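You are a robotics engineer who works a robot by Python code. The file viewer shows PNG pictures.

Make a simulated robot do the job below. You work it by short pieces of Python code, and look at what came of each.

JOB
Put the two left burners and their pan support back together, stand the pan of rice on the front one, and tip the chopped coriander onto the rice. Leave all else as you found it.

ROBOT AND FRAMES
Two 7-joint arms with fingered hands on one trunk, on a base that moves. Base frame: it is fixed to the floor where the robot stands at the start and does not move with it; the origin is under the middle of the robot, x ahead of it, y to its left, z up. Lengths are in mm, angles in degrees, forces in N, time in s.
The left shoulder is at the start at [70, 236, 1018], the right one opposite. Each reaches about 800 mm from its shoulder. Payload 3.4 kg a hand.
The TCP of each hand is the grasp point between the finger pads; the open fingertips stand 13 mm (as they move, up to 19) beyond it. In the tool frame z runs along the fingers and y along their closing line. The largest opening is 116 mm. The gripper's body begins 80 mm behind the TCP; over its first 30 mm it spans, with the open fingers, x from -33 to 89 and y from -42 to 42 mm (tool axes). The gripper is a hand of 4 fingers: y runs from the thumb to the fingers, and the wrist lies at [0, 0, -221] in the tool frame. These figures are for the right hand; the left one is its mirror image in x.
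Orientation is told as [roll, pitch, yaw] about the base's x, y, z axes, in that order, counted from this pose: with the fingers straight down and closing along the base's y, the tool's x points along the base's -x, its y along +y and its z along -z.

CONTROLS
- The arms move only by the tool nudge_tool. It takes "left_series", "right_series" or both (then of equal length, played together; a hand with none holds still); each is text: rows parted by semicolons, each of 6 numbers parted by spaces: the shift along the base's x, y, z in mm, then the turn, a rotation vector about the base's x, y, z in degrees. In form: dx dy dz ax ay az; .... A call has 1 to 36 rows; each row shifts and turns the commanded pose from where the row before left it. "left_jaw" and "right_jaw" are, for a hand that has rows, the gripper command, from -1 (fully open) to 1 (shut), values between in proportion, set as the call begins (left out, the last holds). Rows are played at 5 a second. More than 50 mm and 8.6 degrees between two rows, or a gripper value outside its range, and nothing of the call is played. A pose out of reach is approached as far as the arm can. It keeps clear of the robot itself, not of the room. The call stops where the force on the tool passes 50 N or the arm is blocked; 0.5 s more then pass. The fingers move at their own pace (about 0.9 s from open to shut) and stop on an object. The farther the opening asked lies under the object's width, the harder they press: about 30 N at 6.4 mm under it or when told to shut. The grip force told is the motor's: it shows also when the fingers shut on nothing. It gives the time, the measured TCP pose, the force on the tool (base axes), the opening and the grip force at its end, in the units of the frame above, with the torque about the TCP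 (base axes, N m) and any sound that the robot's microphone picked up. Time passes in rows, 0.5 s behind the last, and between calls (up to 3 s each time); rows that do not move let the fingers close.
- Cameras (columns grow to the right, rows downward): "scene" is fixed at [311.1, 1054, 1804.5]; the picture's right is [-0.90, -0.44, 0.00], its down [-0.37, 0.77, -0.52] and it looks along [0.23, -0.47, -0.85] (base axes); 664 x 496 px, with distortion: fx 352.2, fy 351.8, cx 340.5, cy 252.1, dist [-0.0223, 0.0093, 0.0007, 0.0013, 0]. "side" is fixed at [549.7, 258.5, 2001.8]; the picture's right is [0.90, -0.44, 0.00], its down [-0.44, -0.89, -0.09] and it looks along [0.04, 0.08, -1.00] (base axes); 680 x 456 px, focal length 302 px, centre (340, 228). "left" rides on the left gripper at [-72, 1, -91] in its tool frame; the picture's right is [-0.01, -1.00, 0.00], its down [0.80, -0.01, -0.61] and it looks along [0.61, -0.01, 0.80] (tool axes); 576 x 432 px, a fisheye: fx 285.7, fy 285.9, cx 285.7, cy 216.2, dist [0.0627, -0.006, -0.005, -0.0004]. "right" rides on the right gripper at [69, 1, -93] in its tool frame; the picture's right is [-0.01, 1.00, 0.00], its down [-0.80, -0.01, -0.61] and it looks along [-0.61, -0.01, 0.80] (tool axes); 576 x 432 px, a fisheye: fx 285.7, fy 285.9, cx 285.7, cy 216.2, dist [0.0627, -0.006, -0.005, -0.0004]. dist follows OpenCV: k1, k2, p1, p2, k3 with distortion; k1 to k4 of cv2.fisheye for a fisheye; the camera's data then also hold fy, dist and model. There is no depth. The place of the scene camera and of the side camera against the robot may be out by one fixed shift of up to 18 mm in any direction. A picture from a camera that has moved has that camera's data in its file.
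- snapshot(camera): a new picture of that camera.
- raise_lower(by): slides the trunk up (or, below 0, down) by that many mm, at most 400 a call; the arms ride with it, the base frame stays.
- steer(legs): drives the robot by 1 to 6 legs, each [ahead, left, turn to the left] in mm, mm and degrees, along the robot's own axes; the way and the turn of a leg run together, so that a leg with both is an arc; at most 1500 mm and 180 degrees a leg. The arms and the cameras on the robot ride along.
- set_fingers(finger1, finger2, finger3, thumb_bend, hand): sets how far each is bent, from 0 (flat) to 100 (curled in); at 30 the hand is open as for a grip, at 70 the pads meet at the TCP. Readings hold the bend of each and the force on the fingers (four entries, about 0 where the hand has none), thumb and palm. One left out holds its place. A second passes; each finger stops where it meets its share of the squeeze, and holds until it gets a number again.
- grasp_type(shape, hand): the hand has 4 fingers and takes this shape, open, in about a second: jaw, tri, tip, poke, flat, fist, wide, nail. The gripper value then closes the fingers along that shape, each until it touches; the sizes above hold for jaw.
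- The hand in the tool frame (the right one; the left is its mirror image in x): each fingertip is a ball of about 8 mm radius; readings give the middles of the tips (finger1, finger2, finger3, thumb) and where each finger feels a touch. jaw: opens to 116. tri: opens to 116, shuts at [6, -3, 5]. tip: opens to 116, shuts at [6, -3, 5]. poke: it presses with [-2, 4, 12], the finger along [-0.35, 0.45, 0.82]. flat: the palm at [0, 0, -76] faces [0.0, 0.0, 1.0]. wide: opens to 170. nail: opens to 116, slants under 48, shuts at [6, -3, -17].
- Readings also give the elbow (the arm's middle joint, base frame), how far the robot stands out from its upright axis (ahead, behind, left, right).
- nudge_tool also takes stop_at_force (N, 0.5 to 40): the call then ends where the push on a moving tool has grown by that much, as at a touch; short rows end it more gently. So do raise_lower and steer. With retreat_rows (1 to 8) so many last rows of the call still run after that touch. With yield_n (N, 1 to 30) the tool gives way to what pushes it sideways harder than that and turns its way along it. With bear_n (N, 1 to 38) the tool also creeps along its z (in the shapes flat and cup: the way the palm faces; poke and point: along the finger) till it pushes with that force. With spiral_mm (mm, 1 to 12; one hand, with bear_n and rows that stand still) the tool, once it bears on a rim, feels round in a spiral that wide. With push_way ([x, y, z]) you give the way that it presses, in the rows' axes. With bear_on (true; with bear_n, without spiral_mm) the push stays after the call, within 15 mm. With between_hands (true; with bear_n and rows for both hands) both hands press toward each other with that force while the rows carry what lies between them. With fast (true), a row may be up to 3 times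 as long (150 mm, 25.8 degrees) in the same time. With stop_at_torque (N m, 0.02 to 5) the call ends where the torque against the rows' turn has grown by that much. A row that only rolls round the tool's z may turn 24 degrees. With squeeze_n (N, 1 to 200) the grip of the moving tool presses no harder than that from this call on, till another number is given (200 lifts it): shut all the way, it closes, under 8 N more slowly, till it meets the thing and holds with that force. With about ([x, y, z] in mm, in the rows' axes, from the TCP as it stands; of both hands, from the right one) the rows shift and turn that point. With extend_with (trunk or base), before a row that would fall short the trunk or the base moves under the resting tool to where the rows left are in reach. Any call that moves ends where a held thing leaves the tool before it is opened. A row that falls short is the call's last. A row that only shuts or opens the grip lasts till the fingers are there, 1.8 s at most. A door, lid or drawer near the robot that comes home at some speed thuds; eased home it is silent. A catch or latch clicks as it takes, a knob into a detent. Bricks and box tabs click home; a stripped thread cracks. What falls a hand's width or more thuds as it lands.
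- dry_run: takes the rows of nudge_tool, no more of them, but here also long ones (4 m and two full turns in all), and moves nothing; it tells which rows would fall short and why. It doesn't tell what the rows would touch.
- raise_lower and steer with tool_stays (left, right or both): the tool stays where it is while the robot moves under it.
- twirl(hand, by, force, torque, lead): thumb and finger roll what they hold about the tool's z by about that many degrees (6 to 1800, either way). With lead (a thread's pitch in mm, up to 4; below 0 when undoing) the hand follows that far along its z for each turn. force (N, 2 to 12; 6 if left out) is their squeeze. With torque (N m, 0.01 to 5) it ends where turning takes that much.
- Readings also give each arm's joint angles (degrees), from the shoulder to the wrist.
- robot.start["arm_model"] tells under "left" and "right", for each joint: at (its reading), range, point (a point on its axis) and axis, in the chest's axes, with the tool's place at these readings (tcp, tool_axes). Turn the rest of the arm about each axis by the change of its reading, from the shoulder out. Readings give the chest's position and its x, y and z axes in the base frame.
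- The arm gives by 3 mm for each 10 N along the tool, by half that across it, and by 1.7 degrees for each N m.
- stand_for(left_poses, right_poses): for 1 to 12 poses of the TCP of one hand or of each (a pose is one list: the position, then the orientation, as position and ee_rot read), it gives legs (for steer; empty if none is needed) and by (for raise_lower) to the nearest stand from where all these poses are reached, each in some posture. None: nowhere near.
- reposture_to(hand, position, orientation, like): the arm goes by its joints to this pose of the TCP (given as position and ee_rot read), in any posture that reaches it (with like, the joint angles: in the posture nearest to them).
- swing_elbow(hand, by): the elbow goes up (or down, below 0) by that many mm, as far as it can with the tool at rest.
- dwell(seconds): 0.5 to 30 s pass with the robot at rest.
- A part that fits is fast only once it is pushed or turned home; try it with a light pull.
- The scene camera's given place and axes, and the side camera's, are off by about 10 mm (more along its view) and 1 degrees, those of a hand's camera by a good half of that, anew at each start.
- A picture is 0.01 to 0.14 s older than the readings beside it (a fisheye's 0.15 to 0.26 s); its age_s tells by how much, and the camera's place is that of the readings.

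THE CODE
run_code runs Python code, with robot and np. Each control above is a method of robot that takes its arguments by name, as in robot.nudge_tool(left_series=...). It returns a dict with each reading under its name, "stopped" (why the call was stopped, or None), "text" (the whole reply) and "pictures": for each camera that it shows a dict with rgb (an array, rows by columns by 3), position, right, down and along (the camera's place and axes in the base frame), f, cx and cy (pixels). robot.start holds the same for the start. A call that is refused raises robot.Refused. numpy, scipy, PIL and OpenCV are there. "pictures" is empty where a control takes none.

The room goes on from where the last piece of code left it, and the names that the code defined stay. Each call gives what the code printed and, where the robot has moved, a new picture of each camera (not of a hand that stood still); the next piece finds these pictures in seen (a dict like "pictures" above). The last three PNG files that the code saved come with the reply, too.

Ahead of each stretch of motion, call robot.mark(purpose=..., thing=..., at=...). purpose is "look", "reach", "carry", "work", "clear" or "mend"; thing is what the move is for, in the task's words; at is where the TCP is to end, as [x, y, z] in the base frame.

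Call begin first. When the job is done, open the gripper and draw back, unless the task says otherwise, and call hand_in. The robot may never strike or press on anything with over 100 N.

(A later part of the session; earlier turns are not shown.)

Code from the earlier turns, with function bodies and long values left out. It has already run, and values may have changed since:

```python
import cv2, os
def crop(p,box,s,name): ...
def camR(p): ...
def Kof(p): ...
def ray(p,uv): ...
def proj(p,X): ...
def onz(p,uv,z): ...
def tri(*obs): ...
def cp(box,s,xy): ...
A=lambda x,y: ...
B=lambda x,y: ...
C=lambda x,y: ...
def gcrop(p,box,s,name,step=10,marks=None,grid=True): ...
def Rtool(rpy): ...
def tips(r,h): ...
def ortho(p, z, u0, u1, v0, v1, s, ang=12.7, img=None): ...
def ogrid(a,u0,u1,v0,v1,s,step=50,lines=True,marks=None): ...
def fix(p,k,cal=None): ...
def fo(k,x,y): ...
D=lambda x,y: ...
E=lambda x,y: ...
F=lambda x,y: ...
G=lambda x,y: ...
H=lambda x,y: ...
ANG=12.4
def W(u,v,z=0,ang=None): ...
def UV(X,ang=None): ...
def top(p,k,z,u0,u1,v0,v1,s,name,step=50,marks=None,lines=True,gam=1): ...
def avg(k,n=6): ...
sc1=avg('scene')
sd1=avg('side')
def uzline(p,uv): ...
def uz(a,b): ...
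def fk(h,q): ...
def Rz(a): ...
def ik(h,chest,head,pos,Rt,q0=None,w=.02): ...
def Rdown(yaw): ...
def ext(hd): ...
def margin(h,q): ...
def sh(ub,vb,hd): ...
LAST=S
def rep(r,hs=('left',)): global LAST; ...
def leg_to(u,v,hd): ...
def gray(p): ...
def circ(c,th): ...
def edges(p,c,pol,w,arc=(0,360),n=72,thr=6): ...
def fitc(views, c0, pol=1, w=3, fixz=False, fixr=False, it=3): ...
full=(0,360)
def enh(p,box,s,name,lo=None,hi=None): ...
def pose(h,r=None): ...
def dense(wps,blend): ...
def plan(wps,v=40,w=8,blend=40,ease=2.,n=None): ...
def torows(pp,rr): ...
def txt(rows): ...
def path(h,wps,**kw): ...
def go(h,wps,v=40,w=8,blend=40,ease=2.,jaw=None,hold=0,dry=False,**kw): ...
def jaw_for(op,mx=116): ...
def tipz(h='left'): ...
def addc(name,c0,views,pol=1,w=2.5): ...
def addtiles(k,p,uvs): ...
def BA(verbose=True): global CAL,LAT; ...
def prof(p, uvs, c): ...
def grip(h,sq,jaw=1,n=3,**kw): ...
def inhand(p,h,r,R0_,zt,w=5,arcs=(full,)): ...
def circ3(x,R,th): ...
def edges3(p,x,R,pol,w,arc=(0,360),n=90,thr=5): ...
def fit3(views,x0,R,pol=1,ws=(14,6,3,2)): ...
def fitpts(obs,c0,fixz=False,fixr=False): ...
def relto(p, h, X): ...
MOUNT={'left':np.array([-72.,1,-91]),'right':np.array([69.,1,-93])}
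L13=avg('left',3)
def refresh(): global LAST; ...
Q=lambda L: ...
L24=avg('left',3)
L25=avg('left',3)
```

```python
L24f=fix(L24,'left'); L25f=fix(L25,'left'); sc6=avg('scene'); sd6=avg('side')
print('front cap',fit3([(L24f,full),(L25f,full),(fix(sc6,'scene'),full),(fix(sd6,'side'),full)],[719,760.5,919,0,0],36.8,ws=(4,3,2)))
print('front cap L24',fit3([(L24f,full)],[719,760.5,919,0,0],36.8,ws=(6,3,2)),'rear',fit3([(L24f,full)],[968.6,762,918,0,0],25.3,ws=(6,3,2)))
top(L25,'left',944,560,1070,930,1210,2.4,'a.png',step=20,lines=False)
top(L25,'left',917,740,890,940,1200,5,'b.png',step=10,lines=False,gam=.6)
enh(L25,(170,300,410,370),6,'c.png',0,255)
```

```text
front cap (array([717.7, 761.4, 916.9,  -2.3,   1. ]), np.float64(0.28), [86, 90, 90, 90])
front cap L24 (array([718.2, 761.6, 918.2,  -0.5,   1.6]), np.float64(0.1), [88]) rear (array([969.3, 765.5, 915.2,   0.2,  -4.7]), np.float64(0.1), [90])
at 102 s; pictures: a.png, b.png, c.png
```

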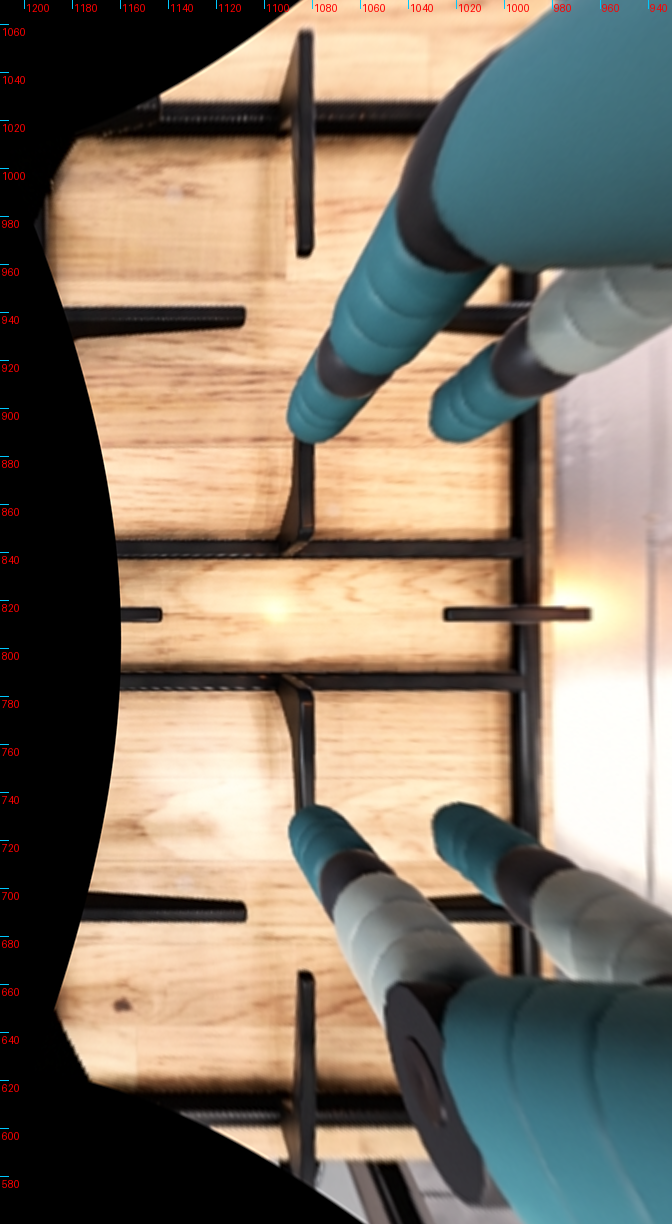

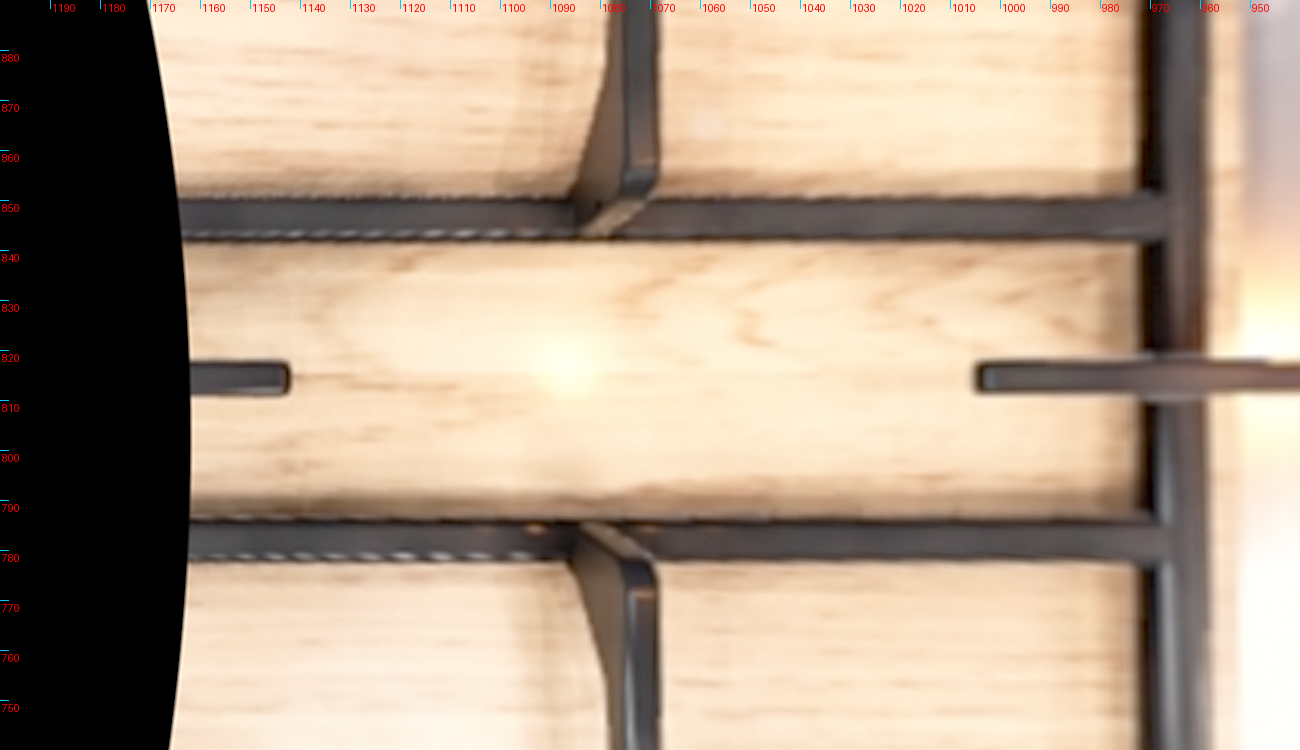

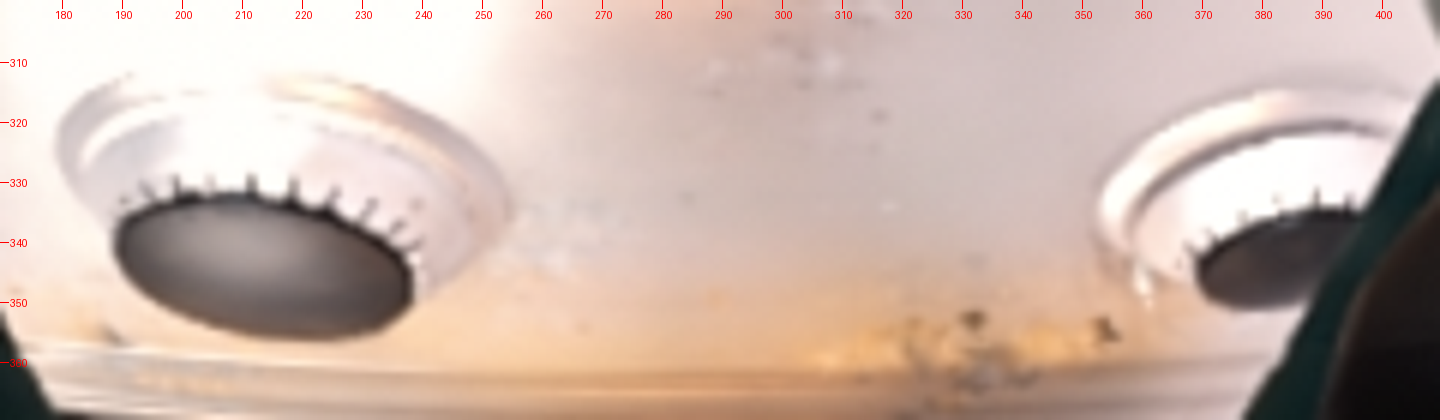

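```python
d=relto(L25,'left',W(814.3,1083.2,928)); print(UV(d),UV(L25['position']-pose('left')[1]@MOUNT['left']))
p=UV(LAST['left_position'])+UV(d)
r=go('left',[(p[0],p[1],975,90),(p[0],p[1],928,90)],v=28,blend=20)
r=rep(robot.nudge_tool(left_series=txt([[0,0,-2,0,0,0]]*8),stop_at_force=3)); print(tipz(),r.get('left_touch'))
r=rep(robot.nudge_tool(left_series=txt([[0]*6]*2),left_jaw=1,squeeze_n=30,bear_n=3)); print(tipz(),r['left_fingertips'],r.get('left_touch'))
L26=avg('left',3); gcrop(L26,(0,0,576,432),2.5,'a.png',step=20)
```

```text
[  4.3  -2.4 -87.1] [ 810.  1085.6 1015.1]
t 103.2 stopped: None | base [23.8, 855.8, -37.3] chest [ 206.8  826.2 1202.9]
  left uvz [ 814.8 1083.1  930.5] rot [ 0.  -0.2 90.2] F [ 0.5  0.4 -0.6] M [0.01, 0.02, 0.04] open 90.2 grip 0.0 
    q [64.9, 123.5, -88.4, 99.6, -79.3, 68.8, 24.1] elbow [ 539.3 1170.7 1257.3] ff [0.0, 0.0, 0.1, 0.0, 0.0, 0.0]
  > left joints allow a turn about the tool's z of: [190.0, -150.0]
t 105.0 stopped: stopped in row 6 (left hand): the force on the tool changed by as much as was asked; the commanded pose now lies on the row's line, as far along as the tool got | base [23.8, 855.8, -37.3] chest [ 206.9  826.3 1203. ]
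  left uvz [ 814.8 1082.7  922.3] rot [ 0.1 -0.2 90.2] F [0.2 1.  0.4] M [-0.04, 0.07, 0.0] open 90.6 grip 0.1 
    q [66.3, 123.0, -90.1, 99.6, -80.3, 68.2, 24.5] elbow [ 547.  1172.1 1253. ] ff [0.0, 0.4, 0.1, 0.1, 0.0, 0.0]
  > left joints allow a turn about the tool's z of: [190.0, -150.0]
  > stopped in row 6 (left hand): the force on the tool changed by as much as was asked; the commanded pose now lies on the row's line, as far along as the tool got
[[ 760.6 1101.6  917.9]
 [ 760.9 1063.6  917.4]
 [ 869.  1063.5  918. ]
 [ 868.7 1100.1  918.1]] [None, [18.8, 53.9, 11.6], None, None]
t 106.7 stopped: None | base [23.8, 855.8, -37.3] chest [ 206.5  826.2 1203.1]
  left uvz [ 814.5 1082.8  922.7] rot [ 0.   0.  90.3] F [ 1.9 -0.3  2.9] M [-0.07, 0.05, -0.02] open 65.1 grip 30.3 
    q [66.3, 123.1, -90.2, 99.6, -80.1, 68.1, 24.4] elbow [ 547.  1172.1 1253. ] ff [28.7, 28.0, 28.7, 0.1, 29.6, 0.0]
  > left joints allow a turn about the tool's z of: [190.0, -150.0]
[[ 771.3 1101.8  918.1]
 [ 771.2 1063.9  918.7]
 [ 853.9 1063.7  918.8]
 [ 854.5 1101.3  918.6]] [[-19.3, 43.1, 4.6], [18.6, 43.4, 4.0], [19.3, -39.3, 3.9], [-18.3, -40.1, 4.1]] [[-18.1, 38.5, 4.5], [19.2, 38.2, 4.9], [19.4, -36.7, 6.4], [-17.8, -35.8, 4.4]]
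at 107 s; pictures: scene, left, side, a.png
```

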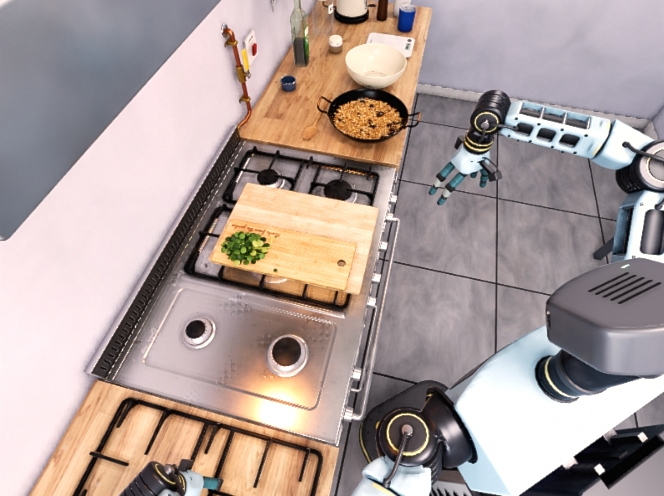

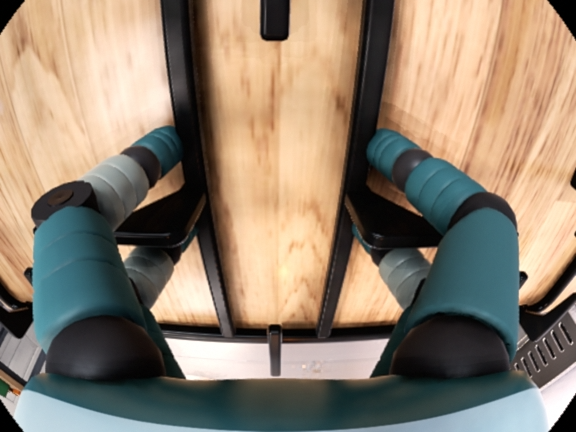

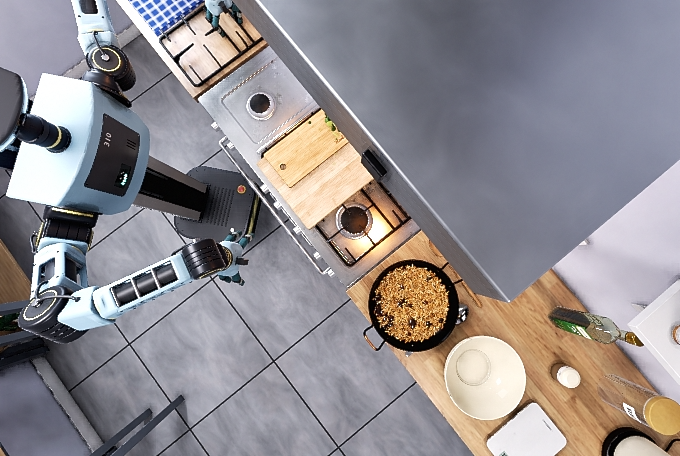

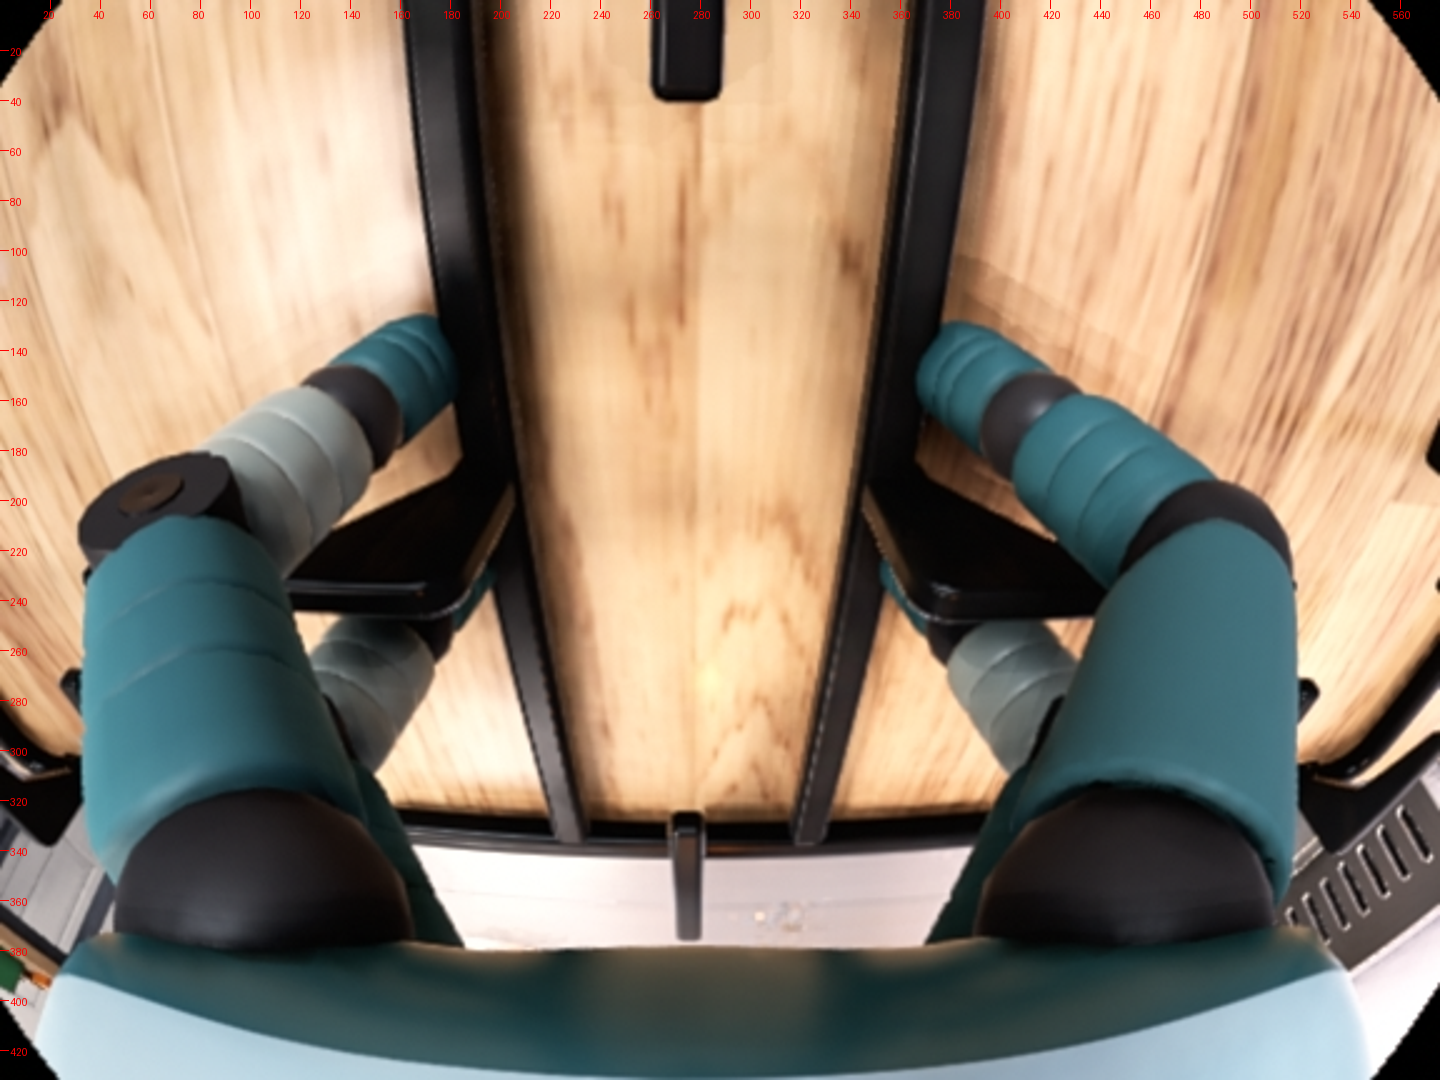

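```python
robot.mark(purpose='carry',thing='pan support',at=W(844,763,912).tolist())
r=rep(robot.nudge_tool(left_series='0 0 4 0 0 0; 0 0 7 0 0 0; 0 0 6 0 0 0')); print(r['left_fingertips'],r.get('left_touch'))
La=r['pictures'].get('left') or avg('left',1)
Lb=avg('left',2)
def shift(a,b,box):
    A_=a['rgb'][box[1]:box[3],box[0]:box[2]].astype(np.float32).max(2); B_=b['rgb'][box[1]:box[3],box[0]:box[2]].astype(np.float32).max(2)
    A_=np.clip(A_,60,130);B_=np.clip(B_,60,130)
    return np.round(cv2.phaseCorrelate(A_,B_)[0],2)
for p_ in (L26,La,Lb):
    g=gray(p_); print([round(float(np.interp(110,g[28:52,274],np.arange(28,52))),2), round(float(np.interp(-110,-g[310:330,274],np.arange(310,330))),2)])
gcrop(Lb,(0,0,576,432),2.5,'a.png',step=20)
```

```text
t 109.0 stopped: None | base [23.8, 855.8, -37.3] chest [ 211.5  828.9 1202. ]
  left uvz [ 814.6 1081.6  937.8] rot [-0.1 -0.1 90.2] F [ -0.4  -0.3 -24.8] M [0.1, -0.06, 0.0] open 65.1 grip 30.0 
    q [65.6, 124.9, -87.0, 101.7, -79.9, 70.4, 25.3] elbow [ 535.6 1171.  1257.7] ff [28.6, 28.4, 27.3, 0.1, 29.5, 0.0]
  > left joints allow a turn about the tool's z of: [190.0, -150.0]
[[-19.4, 43.2, 5.2], [18.8, 43.5, 5.5], [19.3, -39.3, 3.9], [-18.3, -40.1, 4.1]] [[-19.7, 37.8, 4.5], [19.2, 37.4, 4.7], [19.4, -34.8, 4.4], [-18.2, -35.9, 4.8]]
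[40.78, 323.62]
[42.47, 320.81]
[42.47, 320.8]
at 109 s; pictures: scene, left, side, a.png
```

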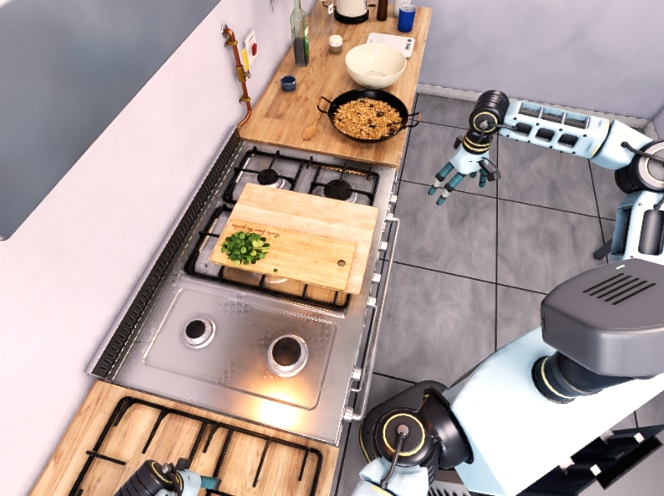

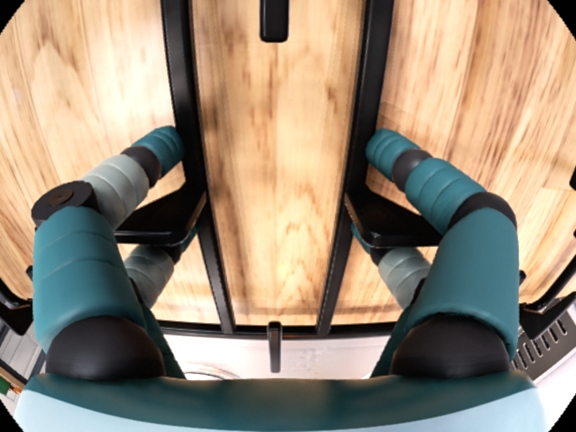

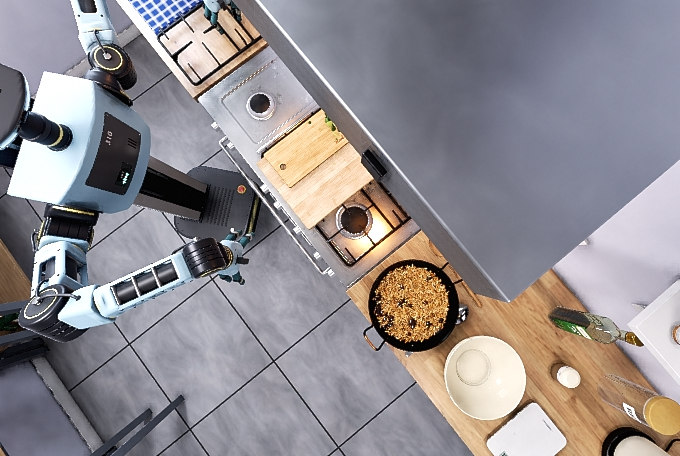

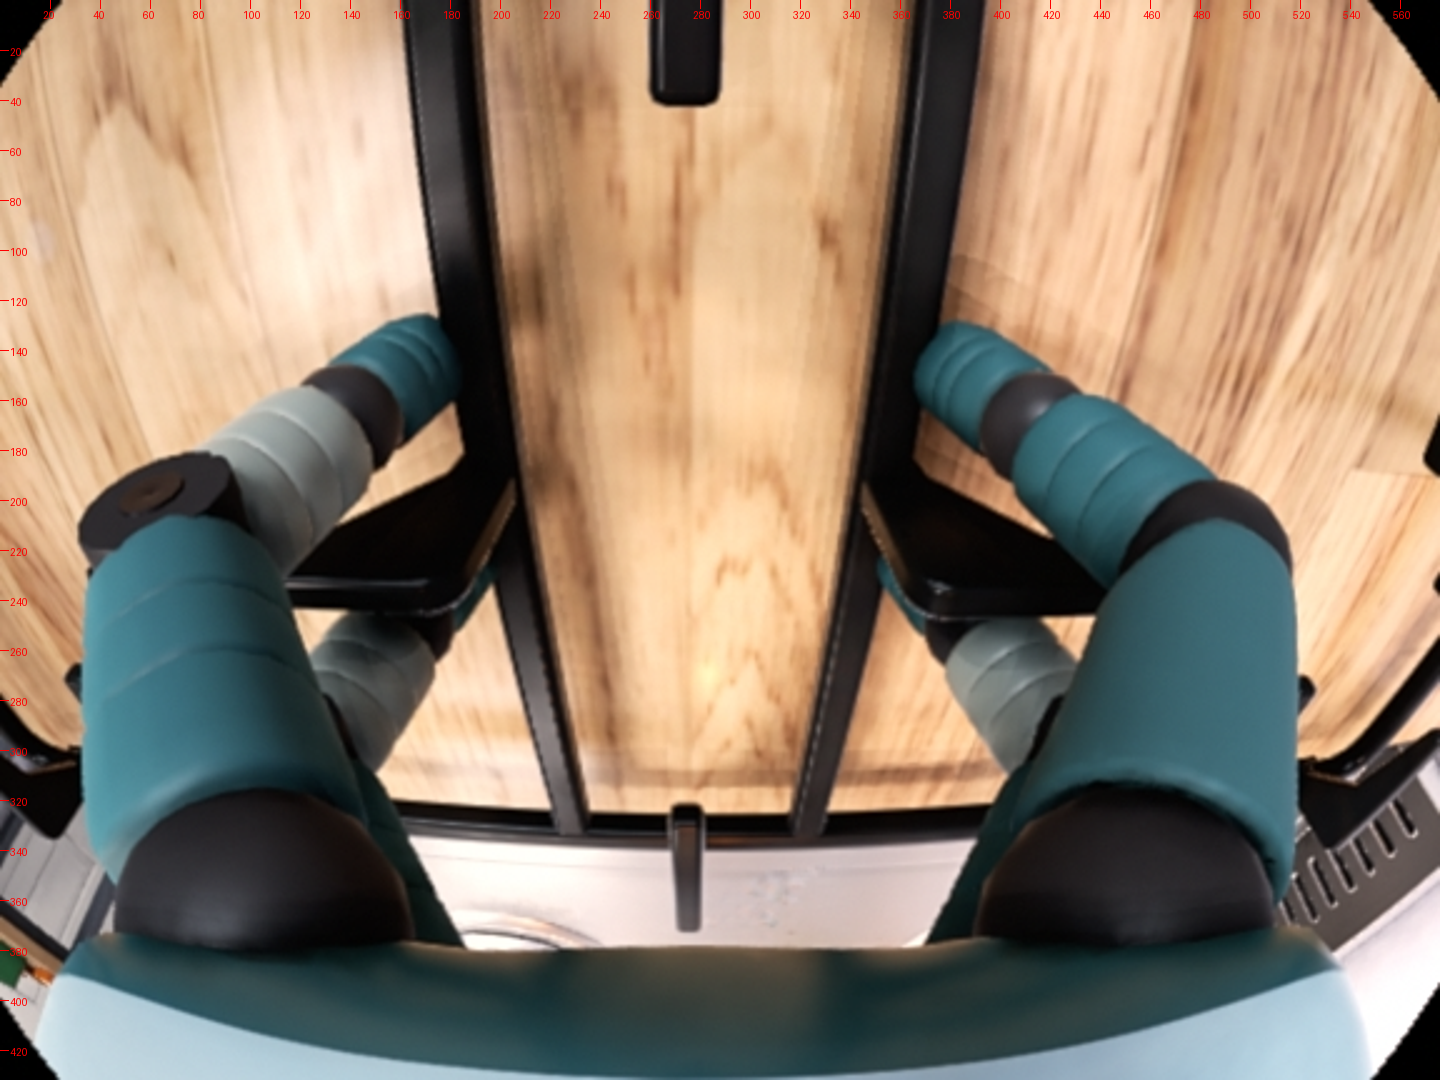

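```python
def sig(p_):
    g=gray(p_); return [round(float(np.mean([np.interp(110,g[28:52,c],np.arange(28,52)) for c in range(270,278)])),2), round(float(np.mean([np.interp(-110,-g[310:330,c],np.arange(310,330)) for c in range(272,277)])),2)]
print(sig(L26),sig(Lb),sig(avg('left',2)),LAST['time'])
r=rep(robot.dwell(seconds=.5)); print(r.get('left_touch'))
Lc=avg('left',2); print(sig(Lc))
rows=path('left',[(816,1080,958,90),(844,763,958,90),(844,763,940,90)],v=36,blend=25,ease=3); print(len(rows)); print(robot.dry_run(left_series=txt(rows))['text'])
```

```text
[40.8, 323.62] [42.42, 320.81] [42.32, 320.91] 109.0
t 109.5 stopped: None | base [23.8, 855.8, -37.3] chest [ 211.7  829.  1202. ]
  left uvz [ 814.7 1081.7  937.6] rot [ 0.  -0.1 90.2] F [  0.    1.  -25.9] M [0.04, -0.03, 0.0] open 65.1 grip 30.0 
    q [65.6, 124.8, -87.1, 101.6, -79.9, 70.4, 25.3] elbow [ 535.6 1171.  1257.7] ff [28.6, 28.4, 27.5, 0.1, 29.5, 0.1]
[[-18.6, 37.9, 4.4], [19.1, 38.4, 5.4], [19.0, -34.8, 4.0], [-17.9, -36.2, 4.6]]
[42.4, 320.87]
13
every row is in reach
left fingertips at the last pose, as now bent (base frame): [[614.0, 936.0, 935.0], [622.0, 899.0, 936.0], [704.0, 917.0, 937.0], [696.0, 953.0, 937.0]]
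at 110 s; pictures: scene, side
```

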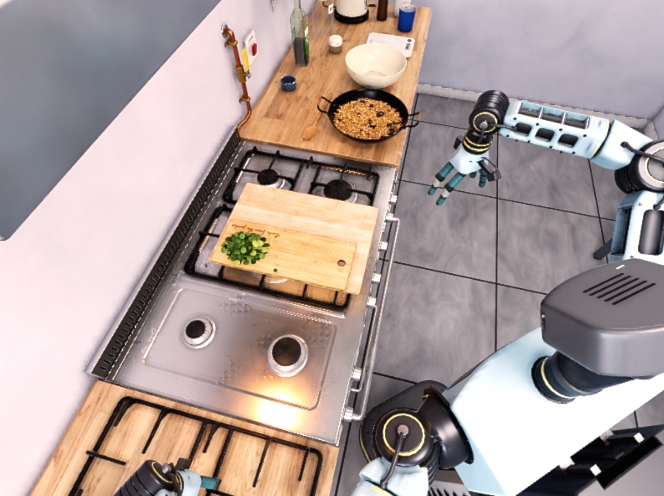

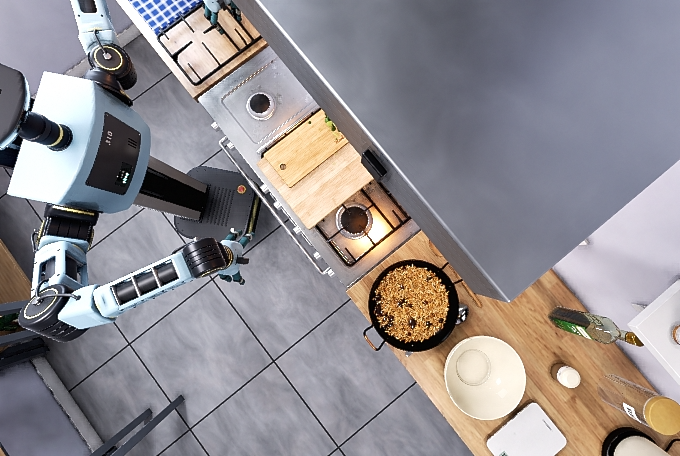

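```python
r=go('left',[(820,1081.6,955),(843,1081.6,960)],v=12,blend=12,ease=2); print(sig(avg('left',1)))
b=UV(list(r['robot x, y, heading'][:2])+[0]); print(b)
r=rep(robot.steer(legs=[leg_to(b[0],b[1]-310,r['robot x, y, heading'][2]-ANG)])); print(r.get('left_touch'))
L27=avg('left',2); print(sig(L27)); sc7=avg('scene'); sd7=avg('side')
gcrop(L27,(0,0,576,432),2.5,'a.png',step=20)
```

```text
t 111.8 stopped: None | base [23.8, 855.8, -37.3] chest [ 212.   828.9 1202. ]
  left uvz [ 843.1 1081.   959.6] rot [ 0.  -0.1 90.2] F [  0.2  -0.  -25.5] M [0.08, -0.04, 0.05] open 65.1 grip 29.7 
    q [64.7, 120.8, -81.8, 94.6, -78.5, 75.3, 23.1] elbow [ 554.3 1168.  1257.2] ff [28.6, 28.4, 27.5, 0.0, 29.6, 0.0]
  > left joints allow a turn about the tool's z of: [190.0, -150.0]
[42.57, 320.36]
[207.  830.7   0. ]
t 114.9 stopped: None | base [93.3, 551.4, -36.6] chest [ 215.6  520.3 1201.4]
  left uvz [844.7 776.5 960. ] rot [ 0.1  0.1 90.5] F [  0.3   0.9 -25.4] M [0.11, -0.06, -0.02] open 65.1 grip 29.7 
    q [64.8, 120.9, -82.0, 94.5, -78.1, 75.2, 22.8] elbow [ 556.   859.7 1255.9] ff [28.6, 28.3, 27.5, 0.2, 29.6, 0.1]
[[-19.2, 38.1, 5.0], [18.1, 39.1, 4.9], [19.9, -34.6, 3.9], [-18.6, -35.5, 3.9]]
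[41.99, 310.0]
at 115 s; pictures: scene, right, left, side, a.png
```

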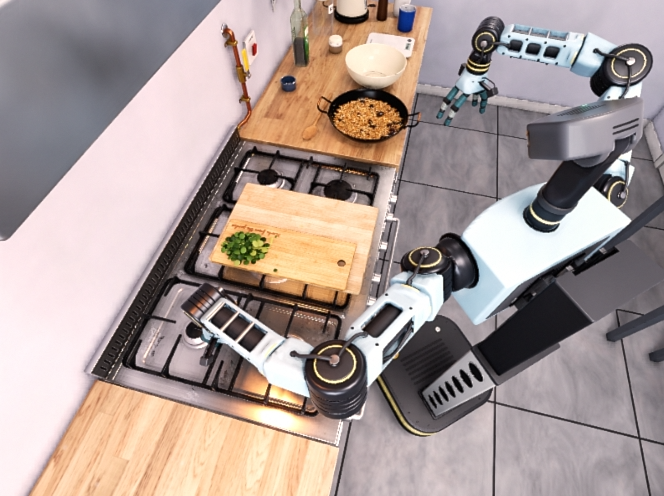

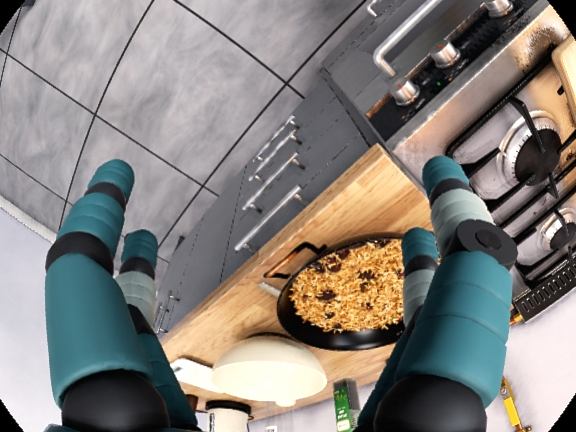

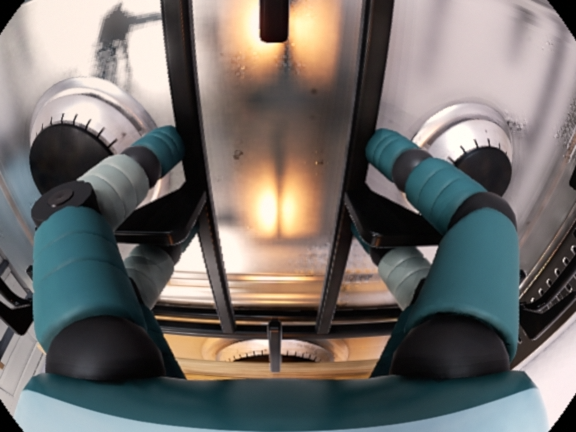

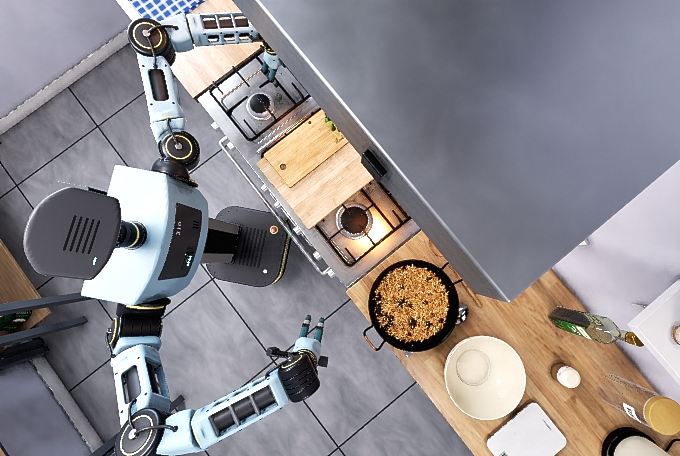

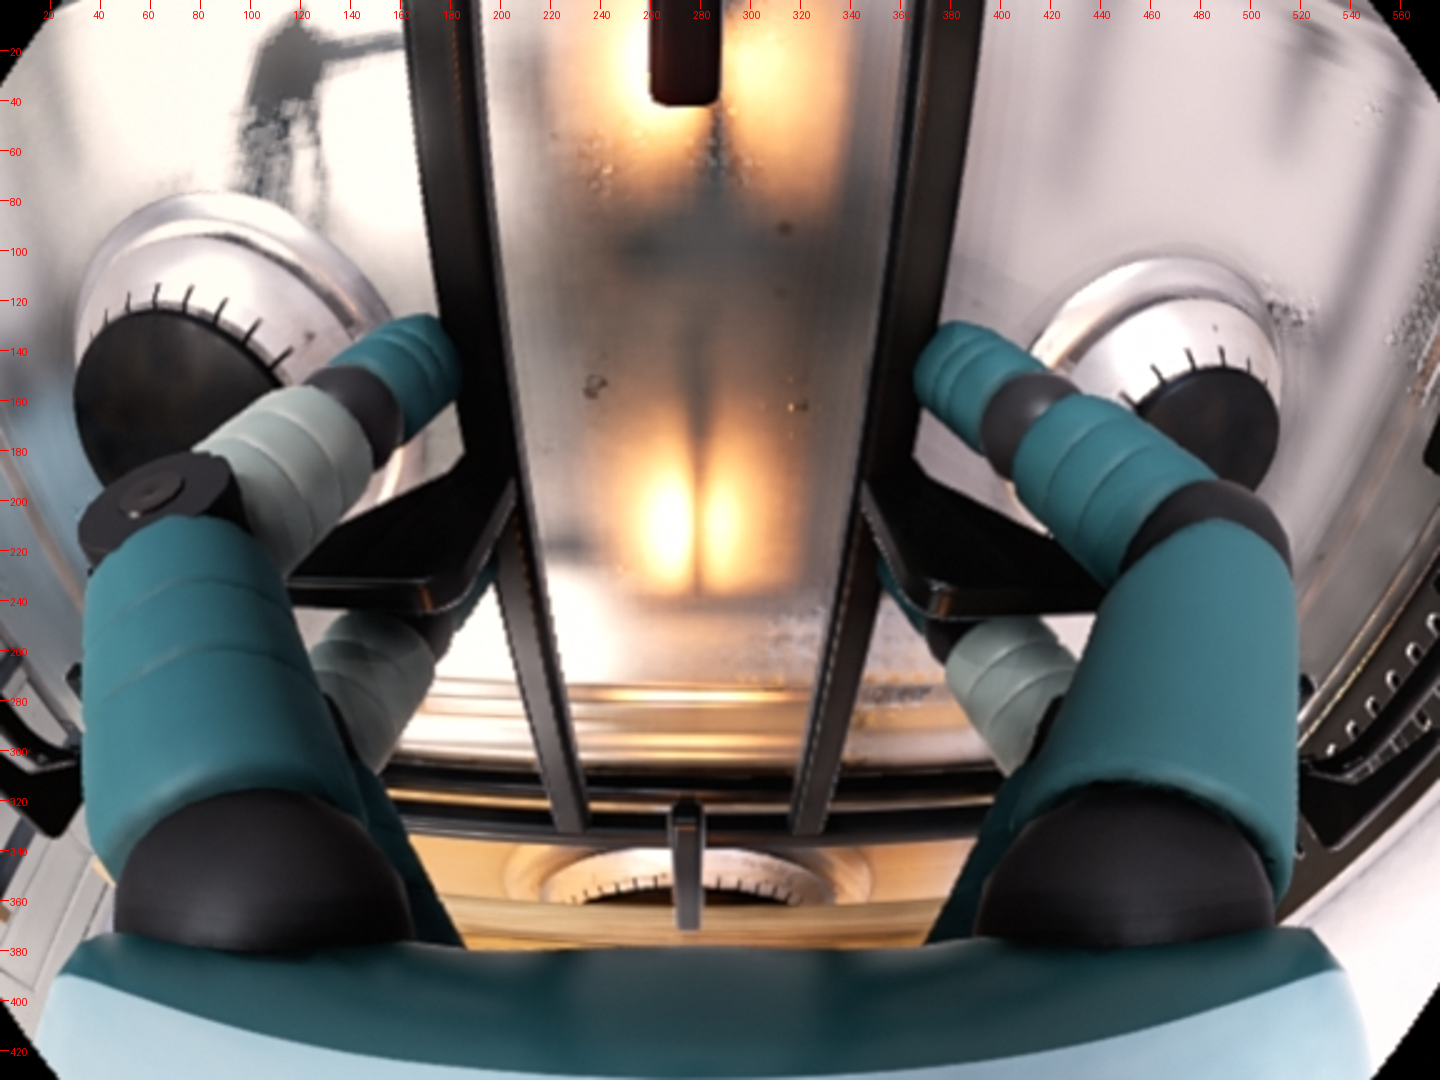

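```python
L27f=fix(L27,'left')
print('front',fitc([(L27f,(20,250))],[719,761,918,36.8],1,7,fixr=True),fitc([(L27f,(20,250))],[719,761,918,36.8],1,7,fixz=True))
print('rear',fitc([(L27f,(-50,160))],[969,763,918,25.3],1,7,fixr=True),fitc([(L27f,(-50,160))],[969,763,918,25.3],1,7,fixz=True))
print('cam tcp',UV(L27['position']-pose('left')[1]@MOUNT['left']))
top(L27,'left',981,720,970,640,880,4,'a.png',step=10,lines=False,gam=.7)
top(sc7,'scene',981,580,1110,600,940,2.2,'b.png',step=20,lines=False)
top(L27,'left',918,660,1020,600,880,3.2,'c.png',step=10,lines=False,marks=[(719,761,36.8),(968.6,762,25.3)])
```

```text
front (array([725.5, 762.5, 923.9,  36.8]), np.float64(0.2), [53]) (array([720. , 759.1, 918. ,  38.5]), np.float64(0.2), [53])
rear (array([958. , 767.5, 930.6,  25.3]), np.float64(0.15), [60]) (array([969.7, 760.1, 918. ,  27.9]), np.float64(0.15), [60])
cam tcp [845.  775.8 959. ]
at 115 s; pictures: a.png, b.png, c.png
```

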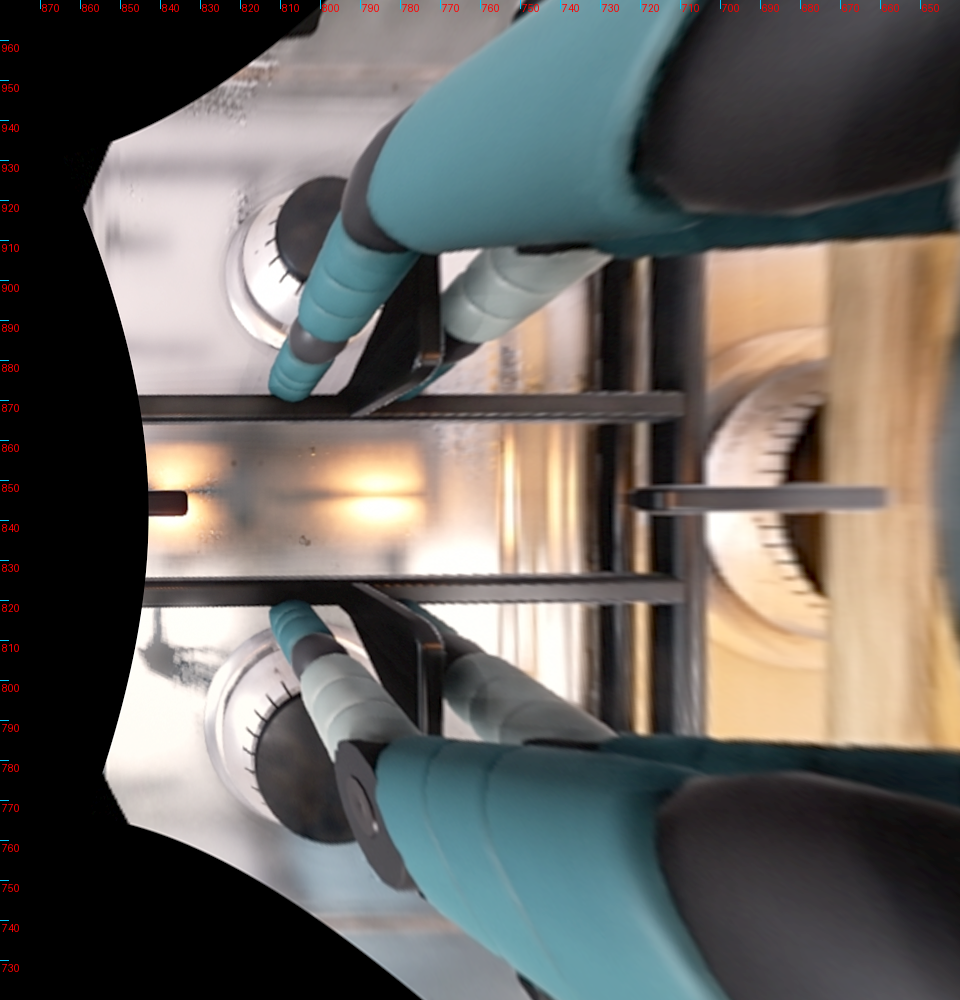

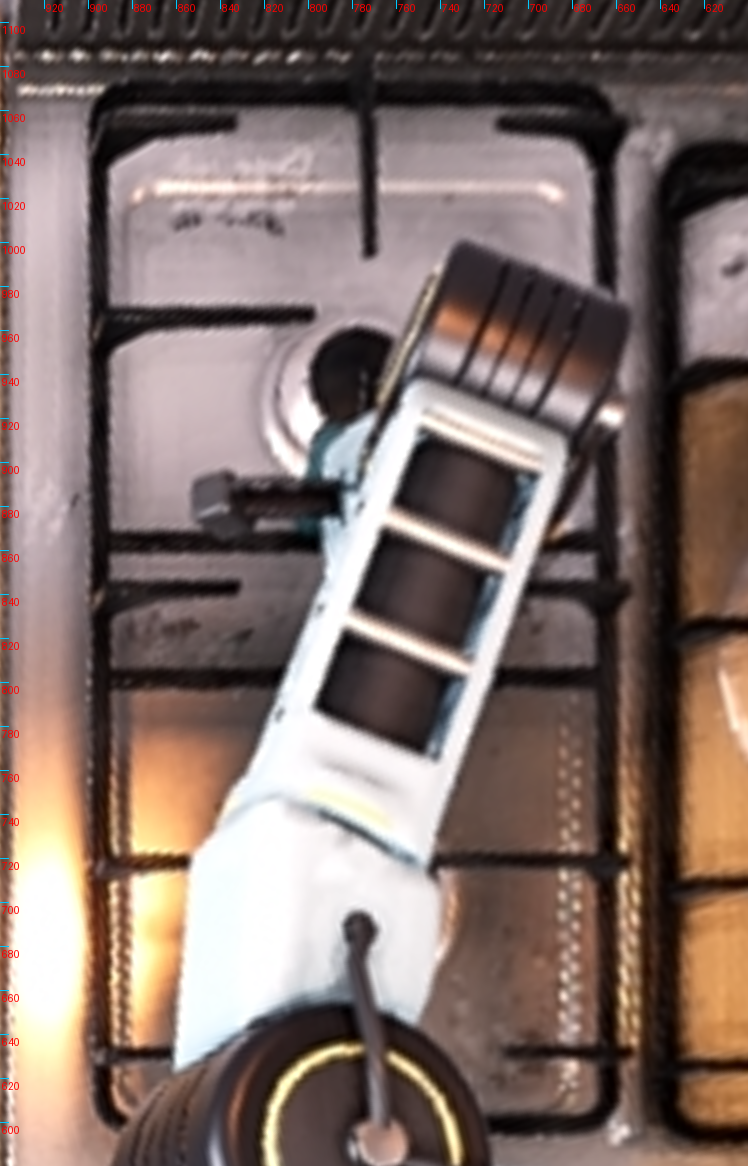

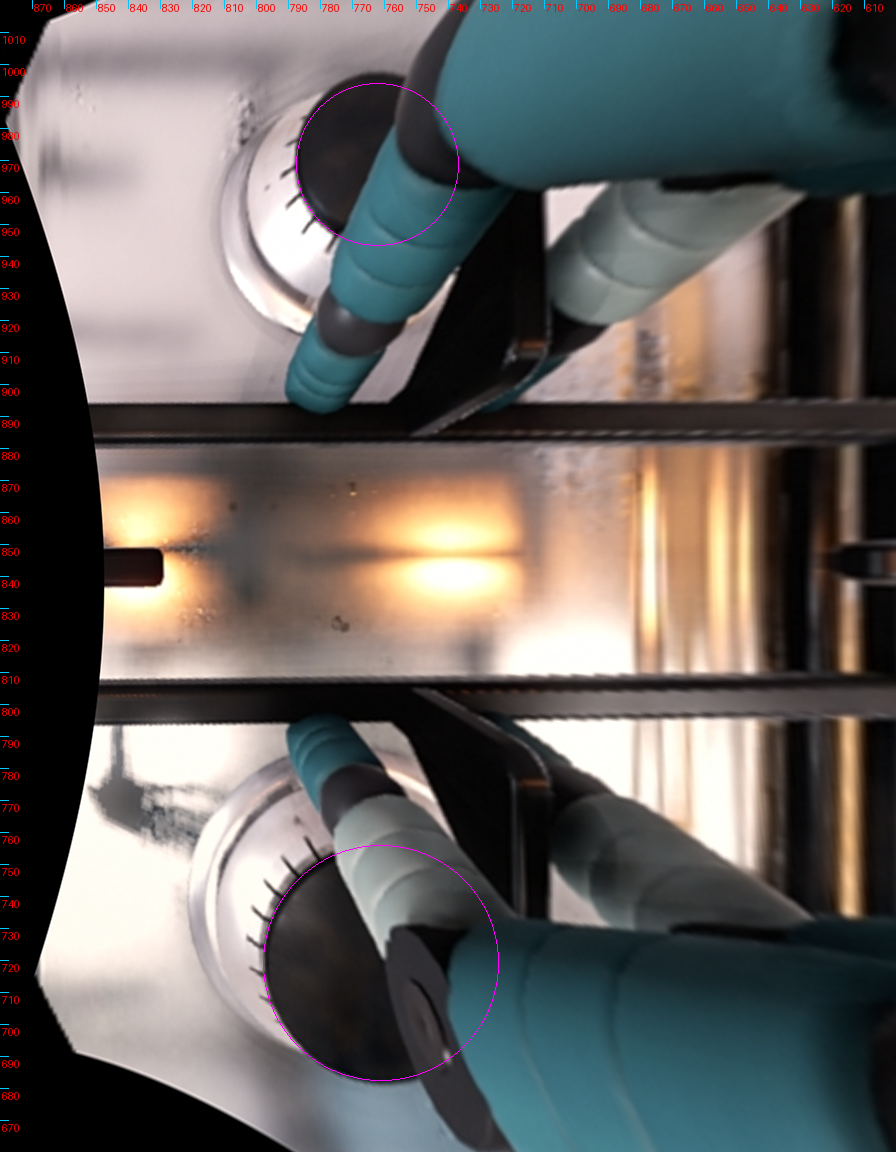

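```python
p=UV(LAST['left_position'])+[-0.6,-12.6,0]
robot.mark(purpose='carry',thing='pan support',at=W(p[0],p[1],914).tolist())
r=go('left',[(p[0],p[1],950,90.2),(p[0],p[1],924,90.2)],v=10,blend=8,ease=2)
r=rep(robot.nudge_tool(left_series=txt([[0,0,-3,0,0,0]]*9),stop_at_force=20)); print(tipz(),r.get('left_touch'))
L28=avg('left',2); L28f=fix(L28,'left'); sc8=avg('scene')
top(sc8,'scene',936,580,1110,380,940,2,'b.png',step=20,lines=False)
gcrop(L28,(0,0,576,432),2.5,'a.png',step=20)
```

```text
t 116.7 stopped: None | base [93.3, 551.4, -36.7] chest [ 215.5  520.4 1201.5]
  left uvz [843.2 764.  924.8] rot [ 0.1  0.1 90.5] F [  0.2  -1.  -25.9] M [0.07, -0.02, -0.04] open 65.1 grip 30.4 
    q [63.3, 118.1, -86.3, 94.9, -78.8, 69.1, 25.0] elbow [ 562.3  854.3 1251.3] ff [28.6, 28.4, 27.4, 0.0, 29.6, 0.0]
  > left joints allow a turn about the tool's z of: [190.0, -150.0]
t 118.9 stopped: stopped in row 8 (left hand): the force on the tool changed by as much as was asked; the commanded pose now lies on the row's line, as far along as the tool got | base [93.2, 551.4, -36.7] chest [ 213.6  520.1 1204. ]
  left uvz [843.7 762.9 913.7] rot [ 0.1  0.4 90.6] F [ -1.3  -0.1 -17.5] M [-0.04, -0.01, 0.02] open 65.1 grip 29.8 
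    q [62.6, 117.2, -87.4, 94.1, -78.4, 67.2, 24.7] elbow [ 570.4  855.5 1251.2] ff [29.1, 28.6, 27.4, 0.0, 29.4, 0.1]
  > left joints allow a turn about the tool's z of: [190.0, -150.0]
  > stopped in row 8 (left hand): the force on the tool changed by as much as was asked; the commanded pose now lies on the row's line, as far along as the tool got
[[800.3 781.8 908.4]
 [800.4 743.6 908.4]
 [883.2 744.  909.9]
 [883.6 781.6 909.4]] [[-18.9, 37.7, 5.6], [19.3, 38.0, 5.8], [19.0, -35.0, 3.9], [-17.7, -35.9, 4.0]]
at 119 s; pictures: scene, left, side, b.png, a.png
```

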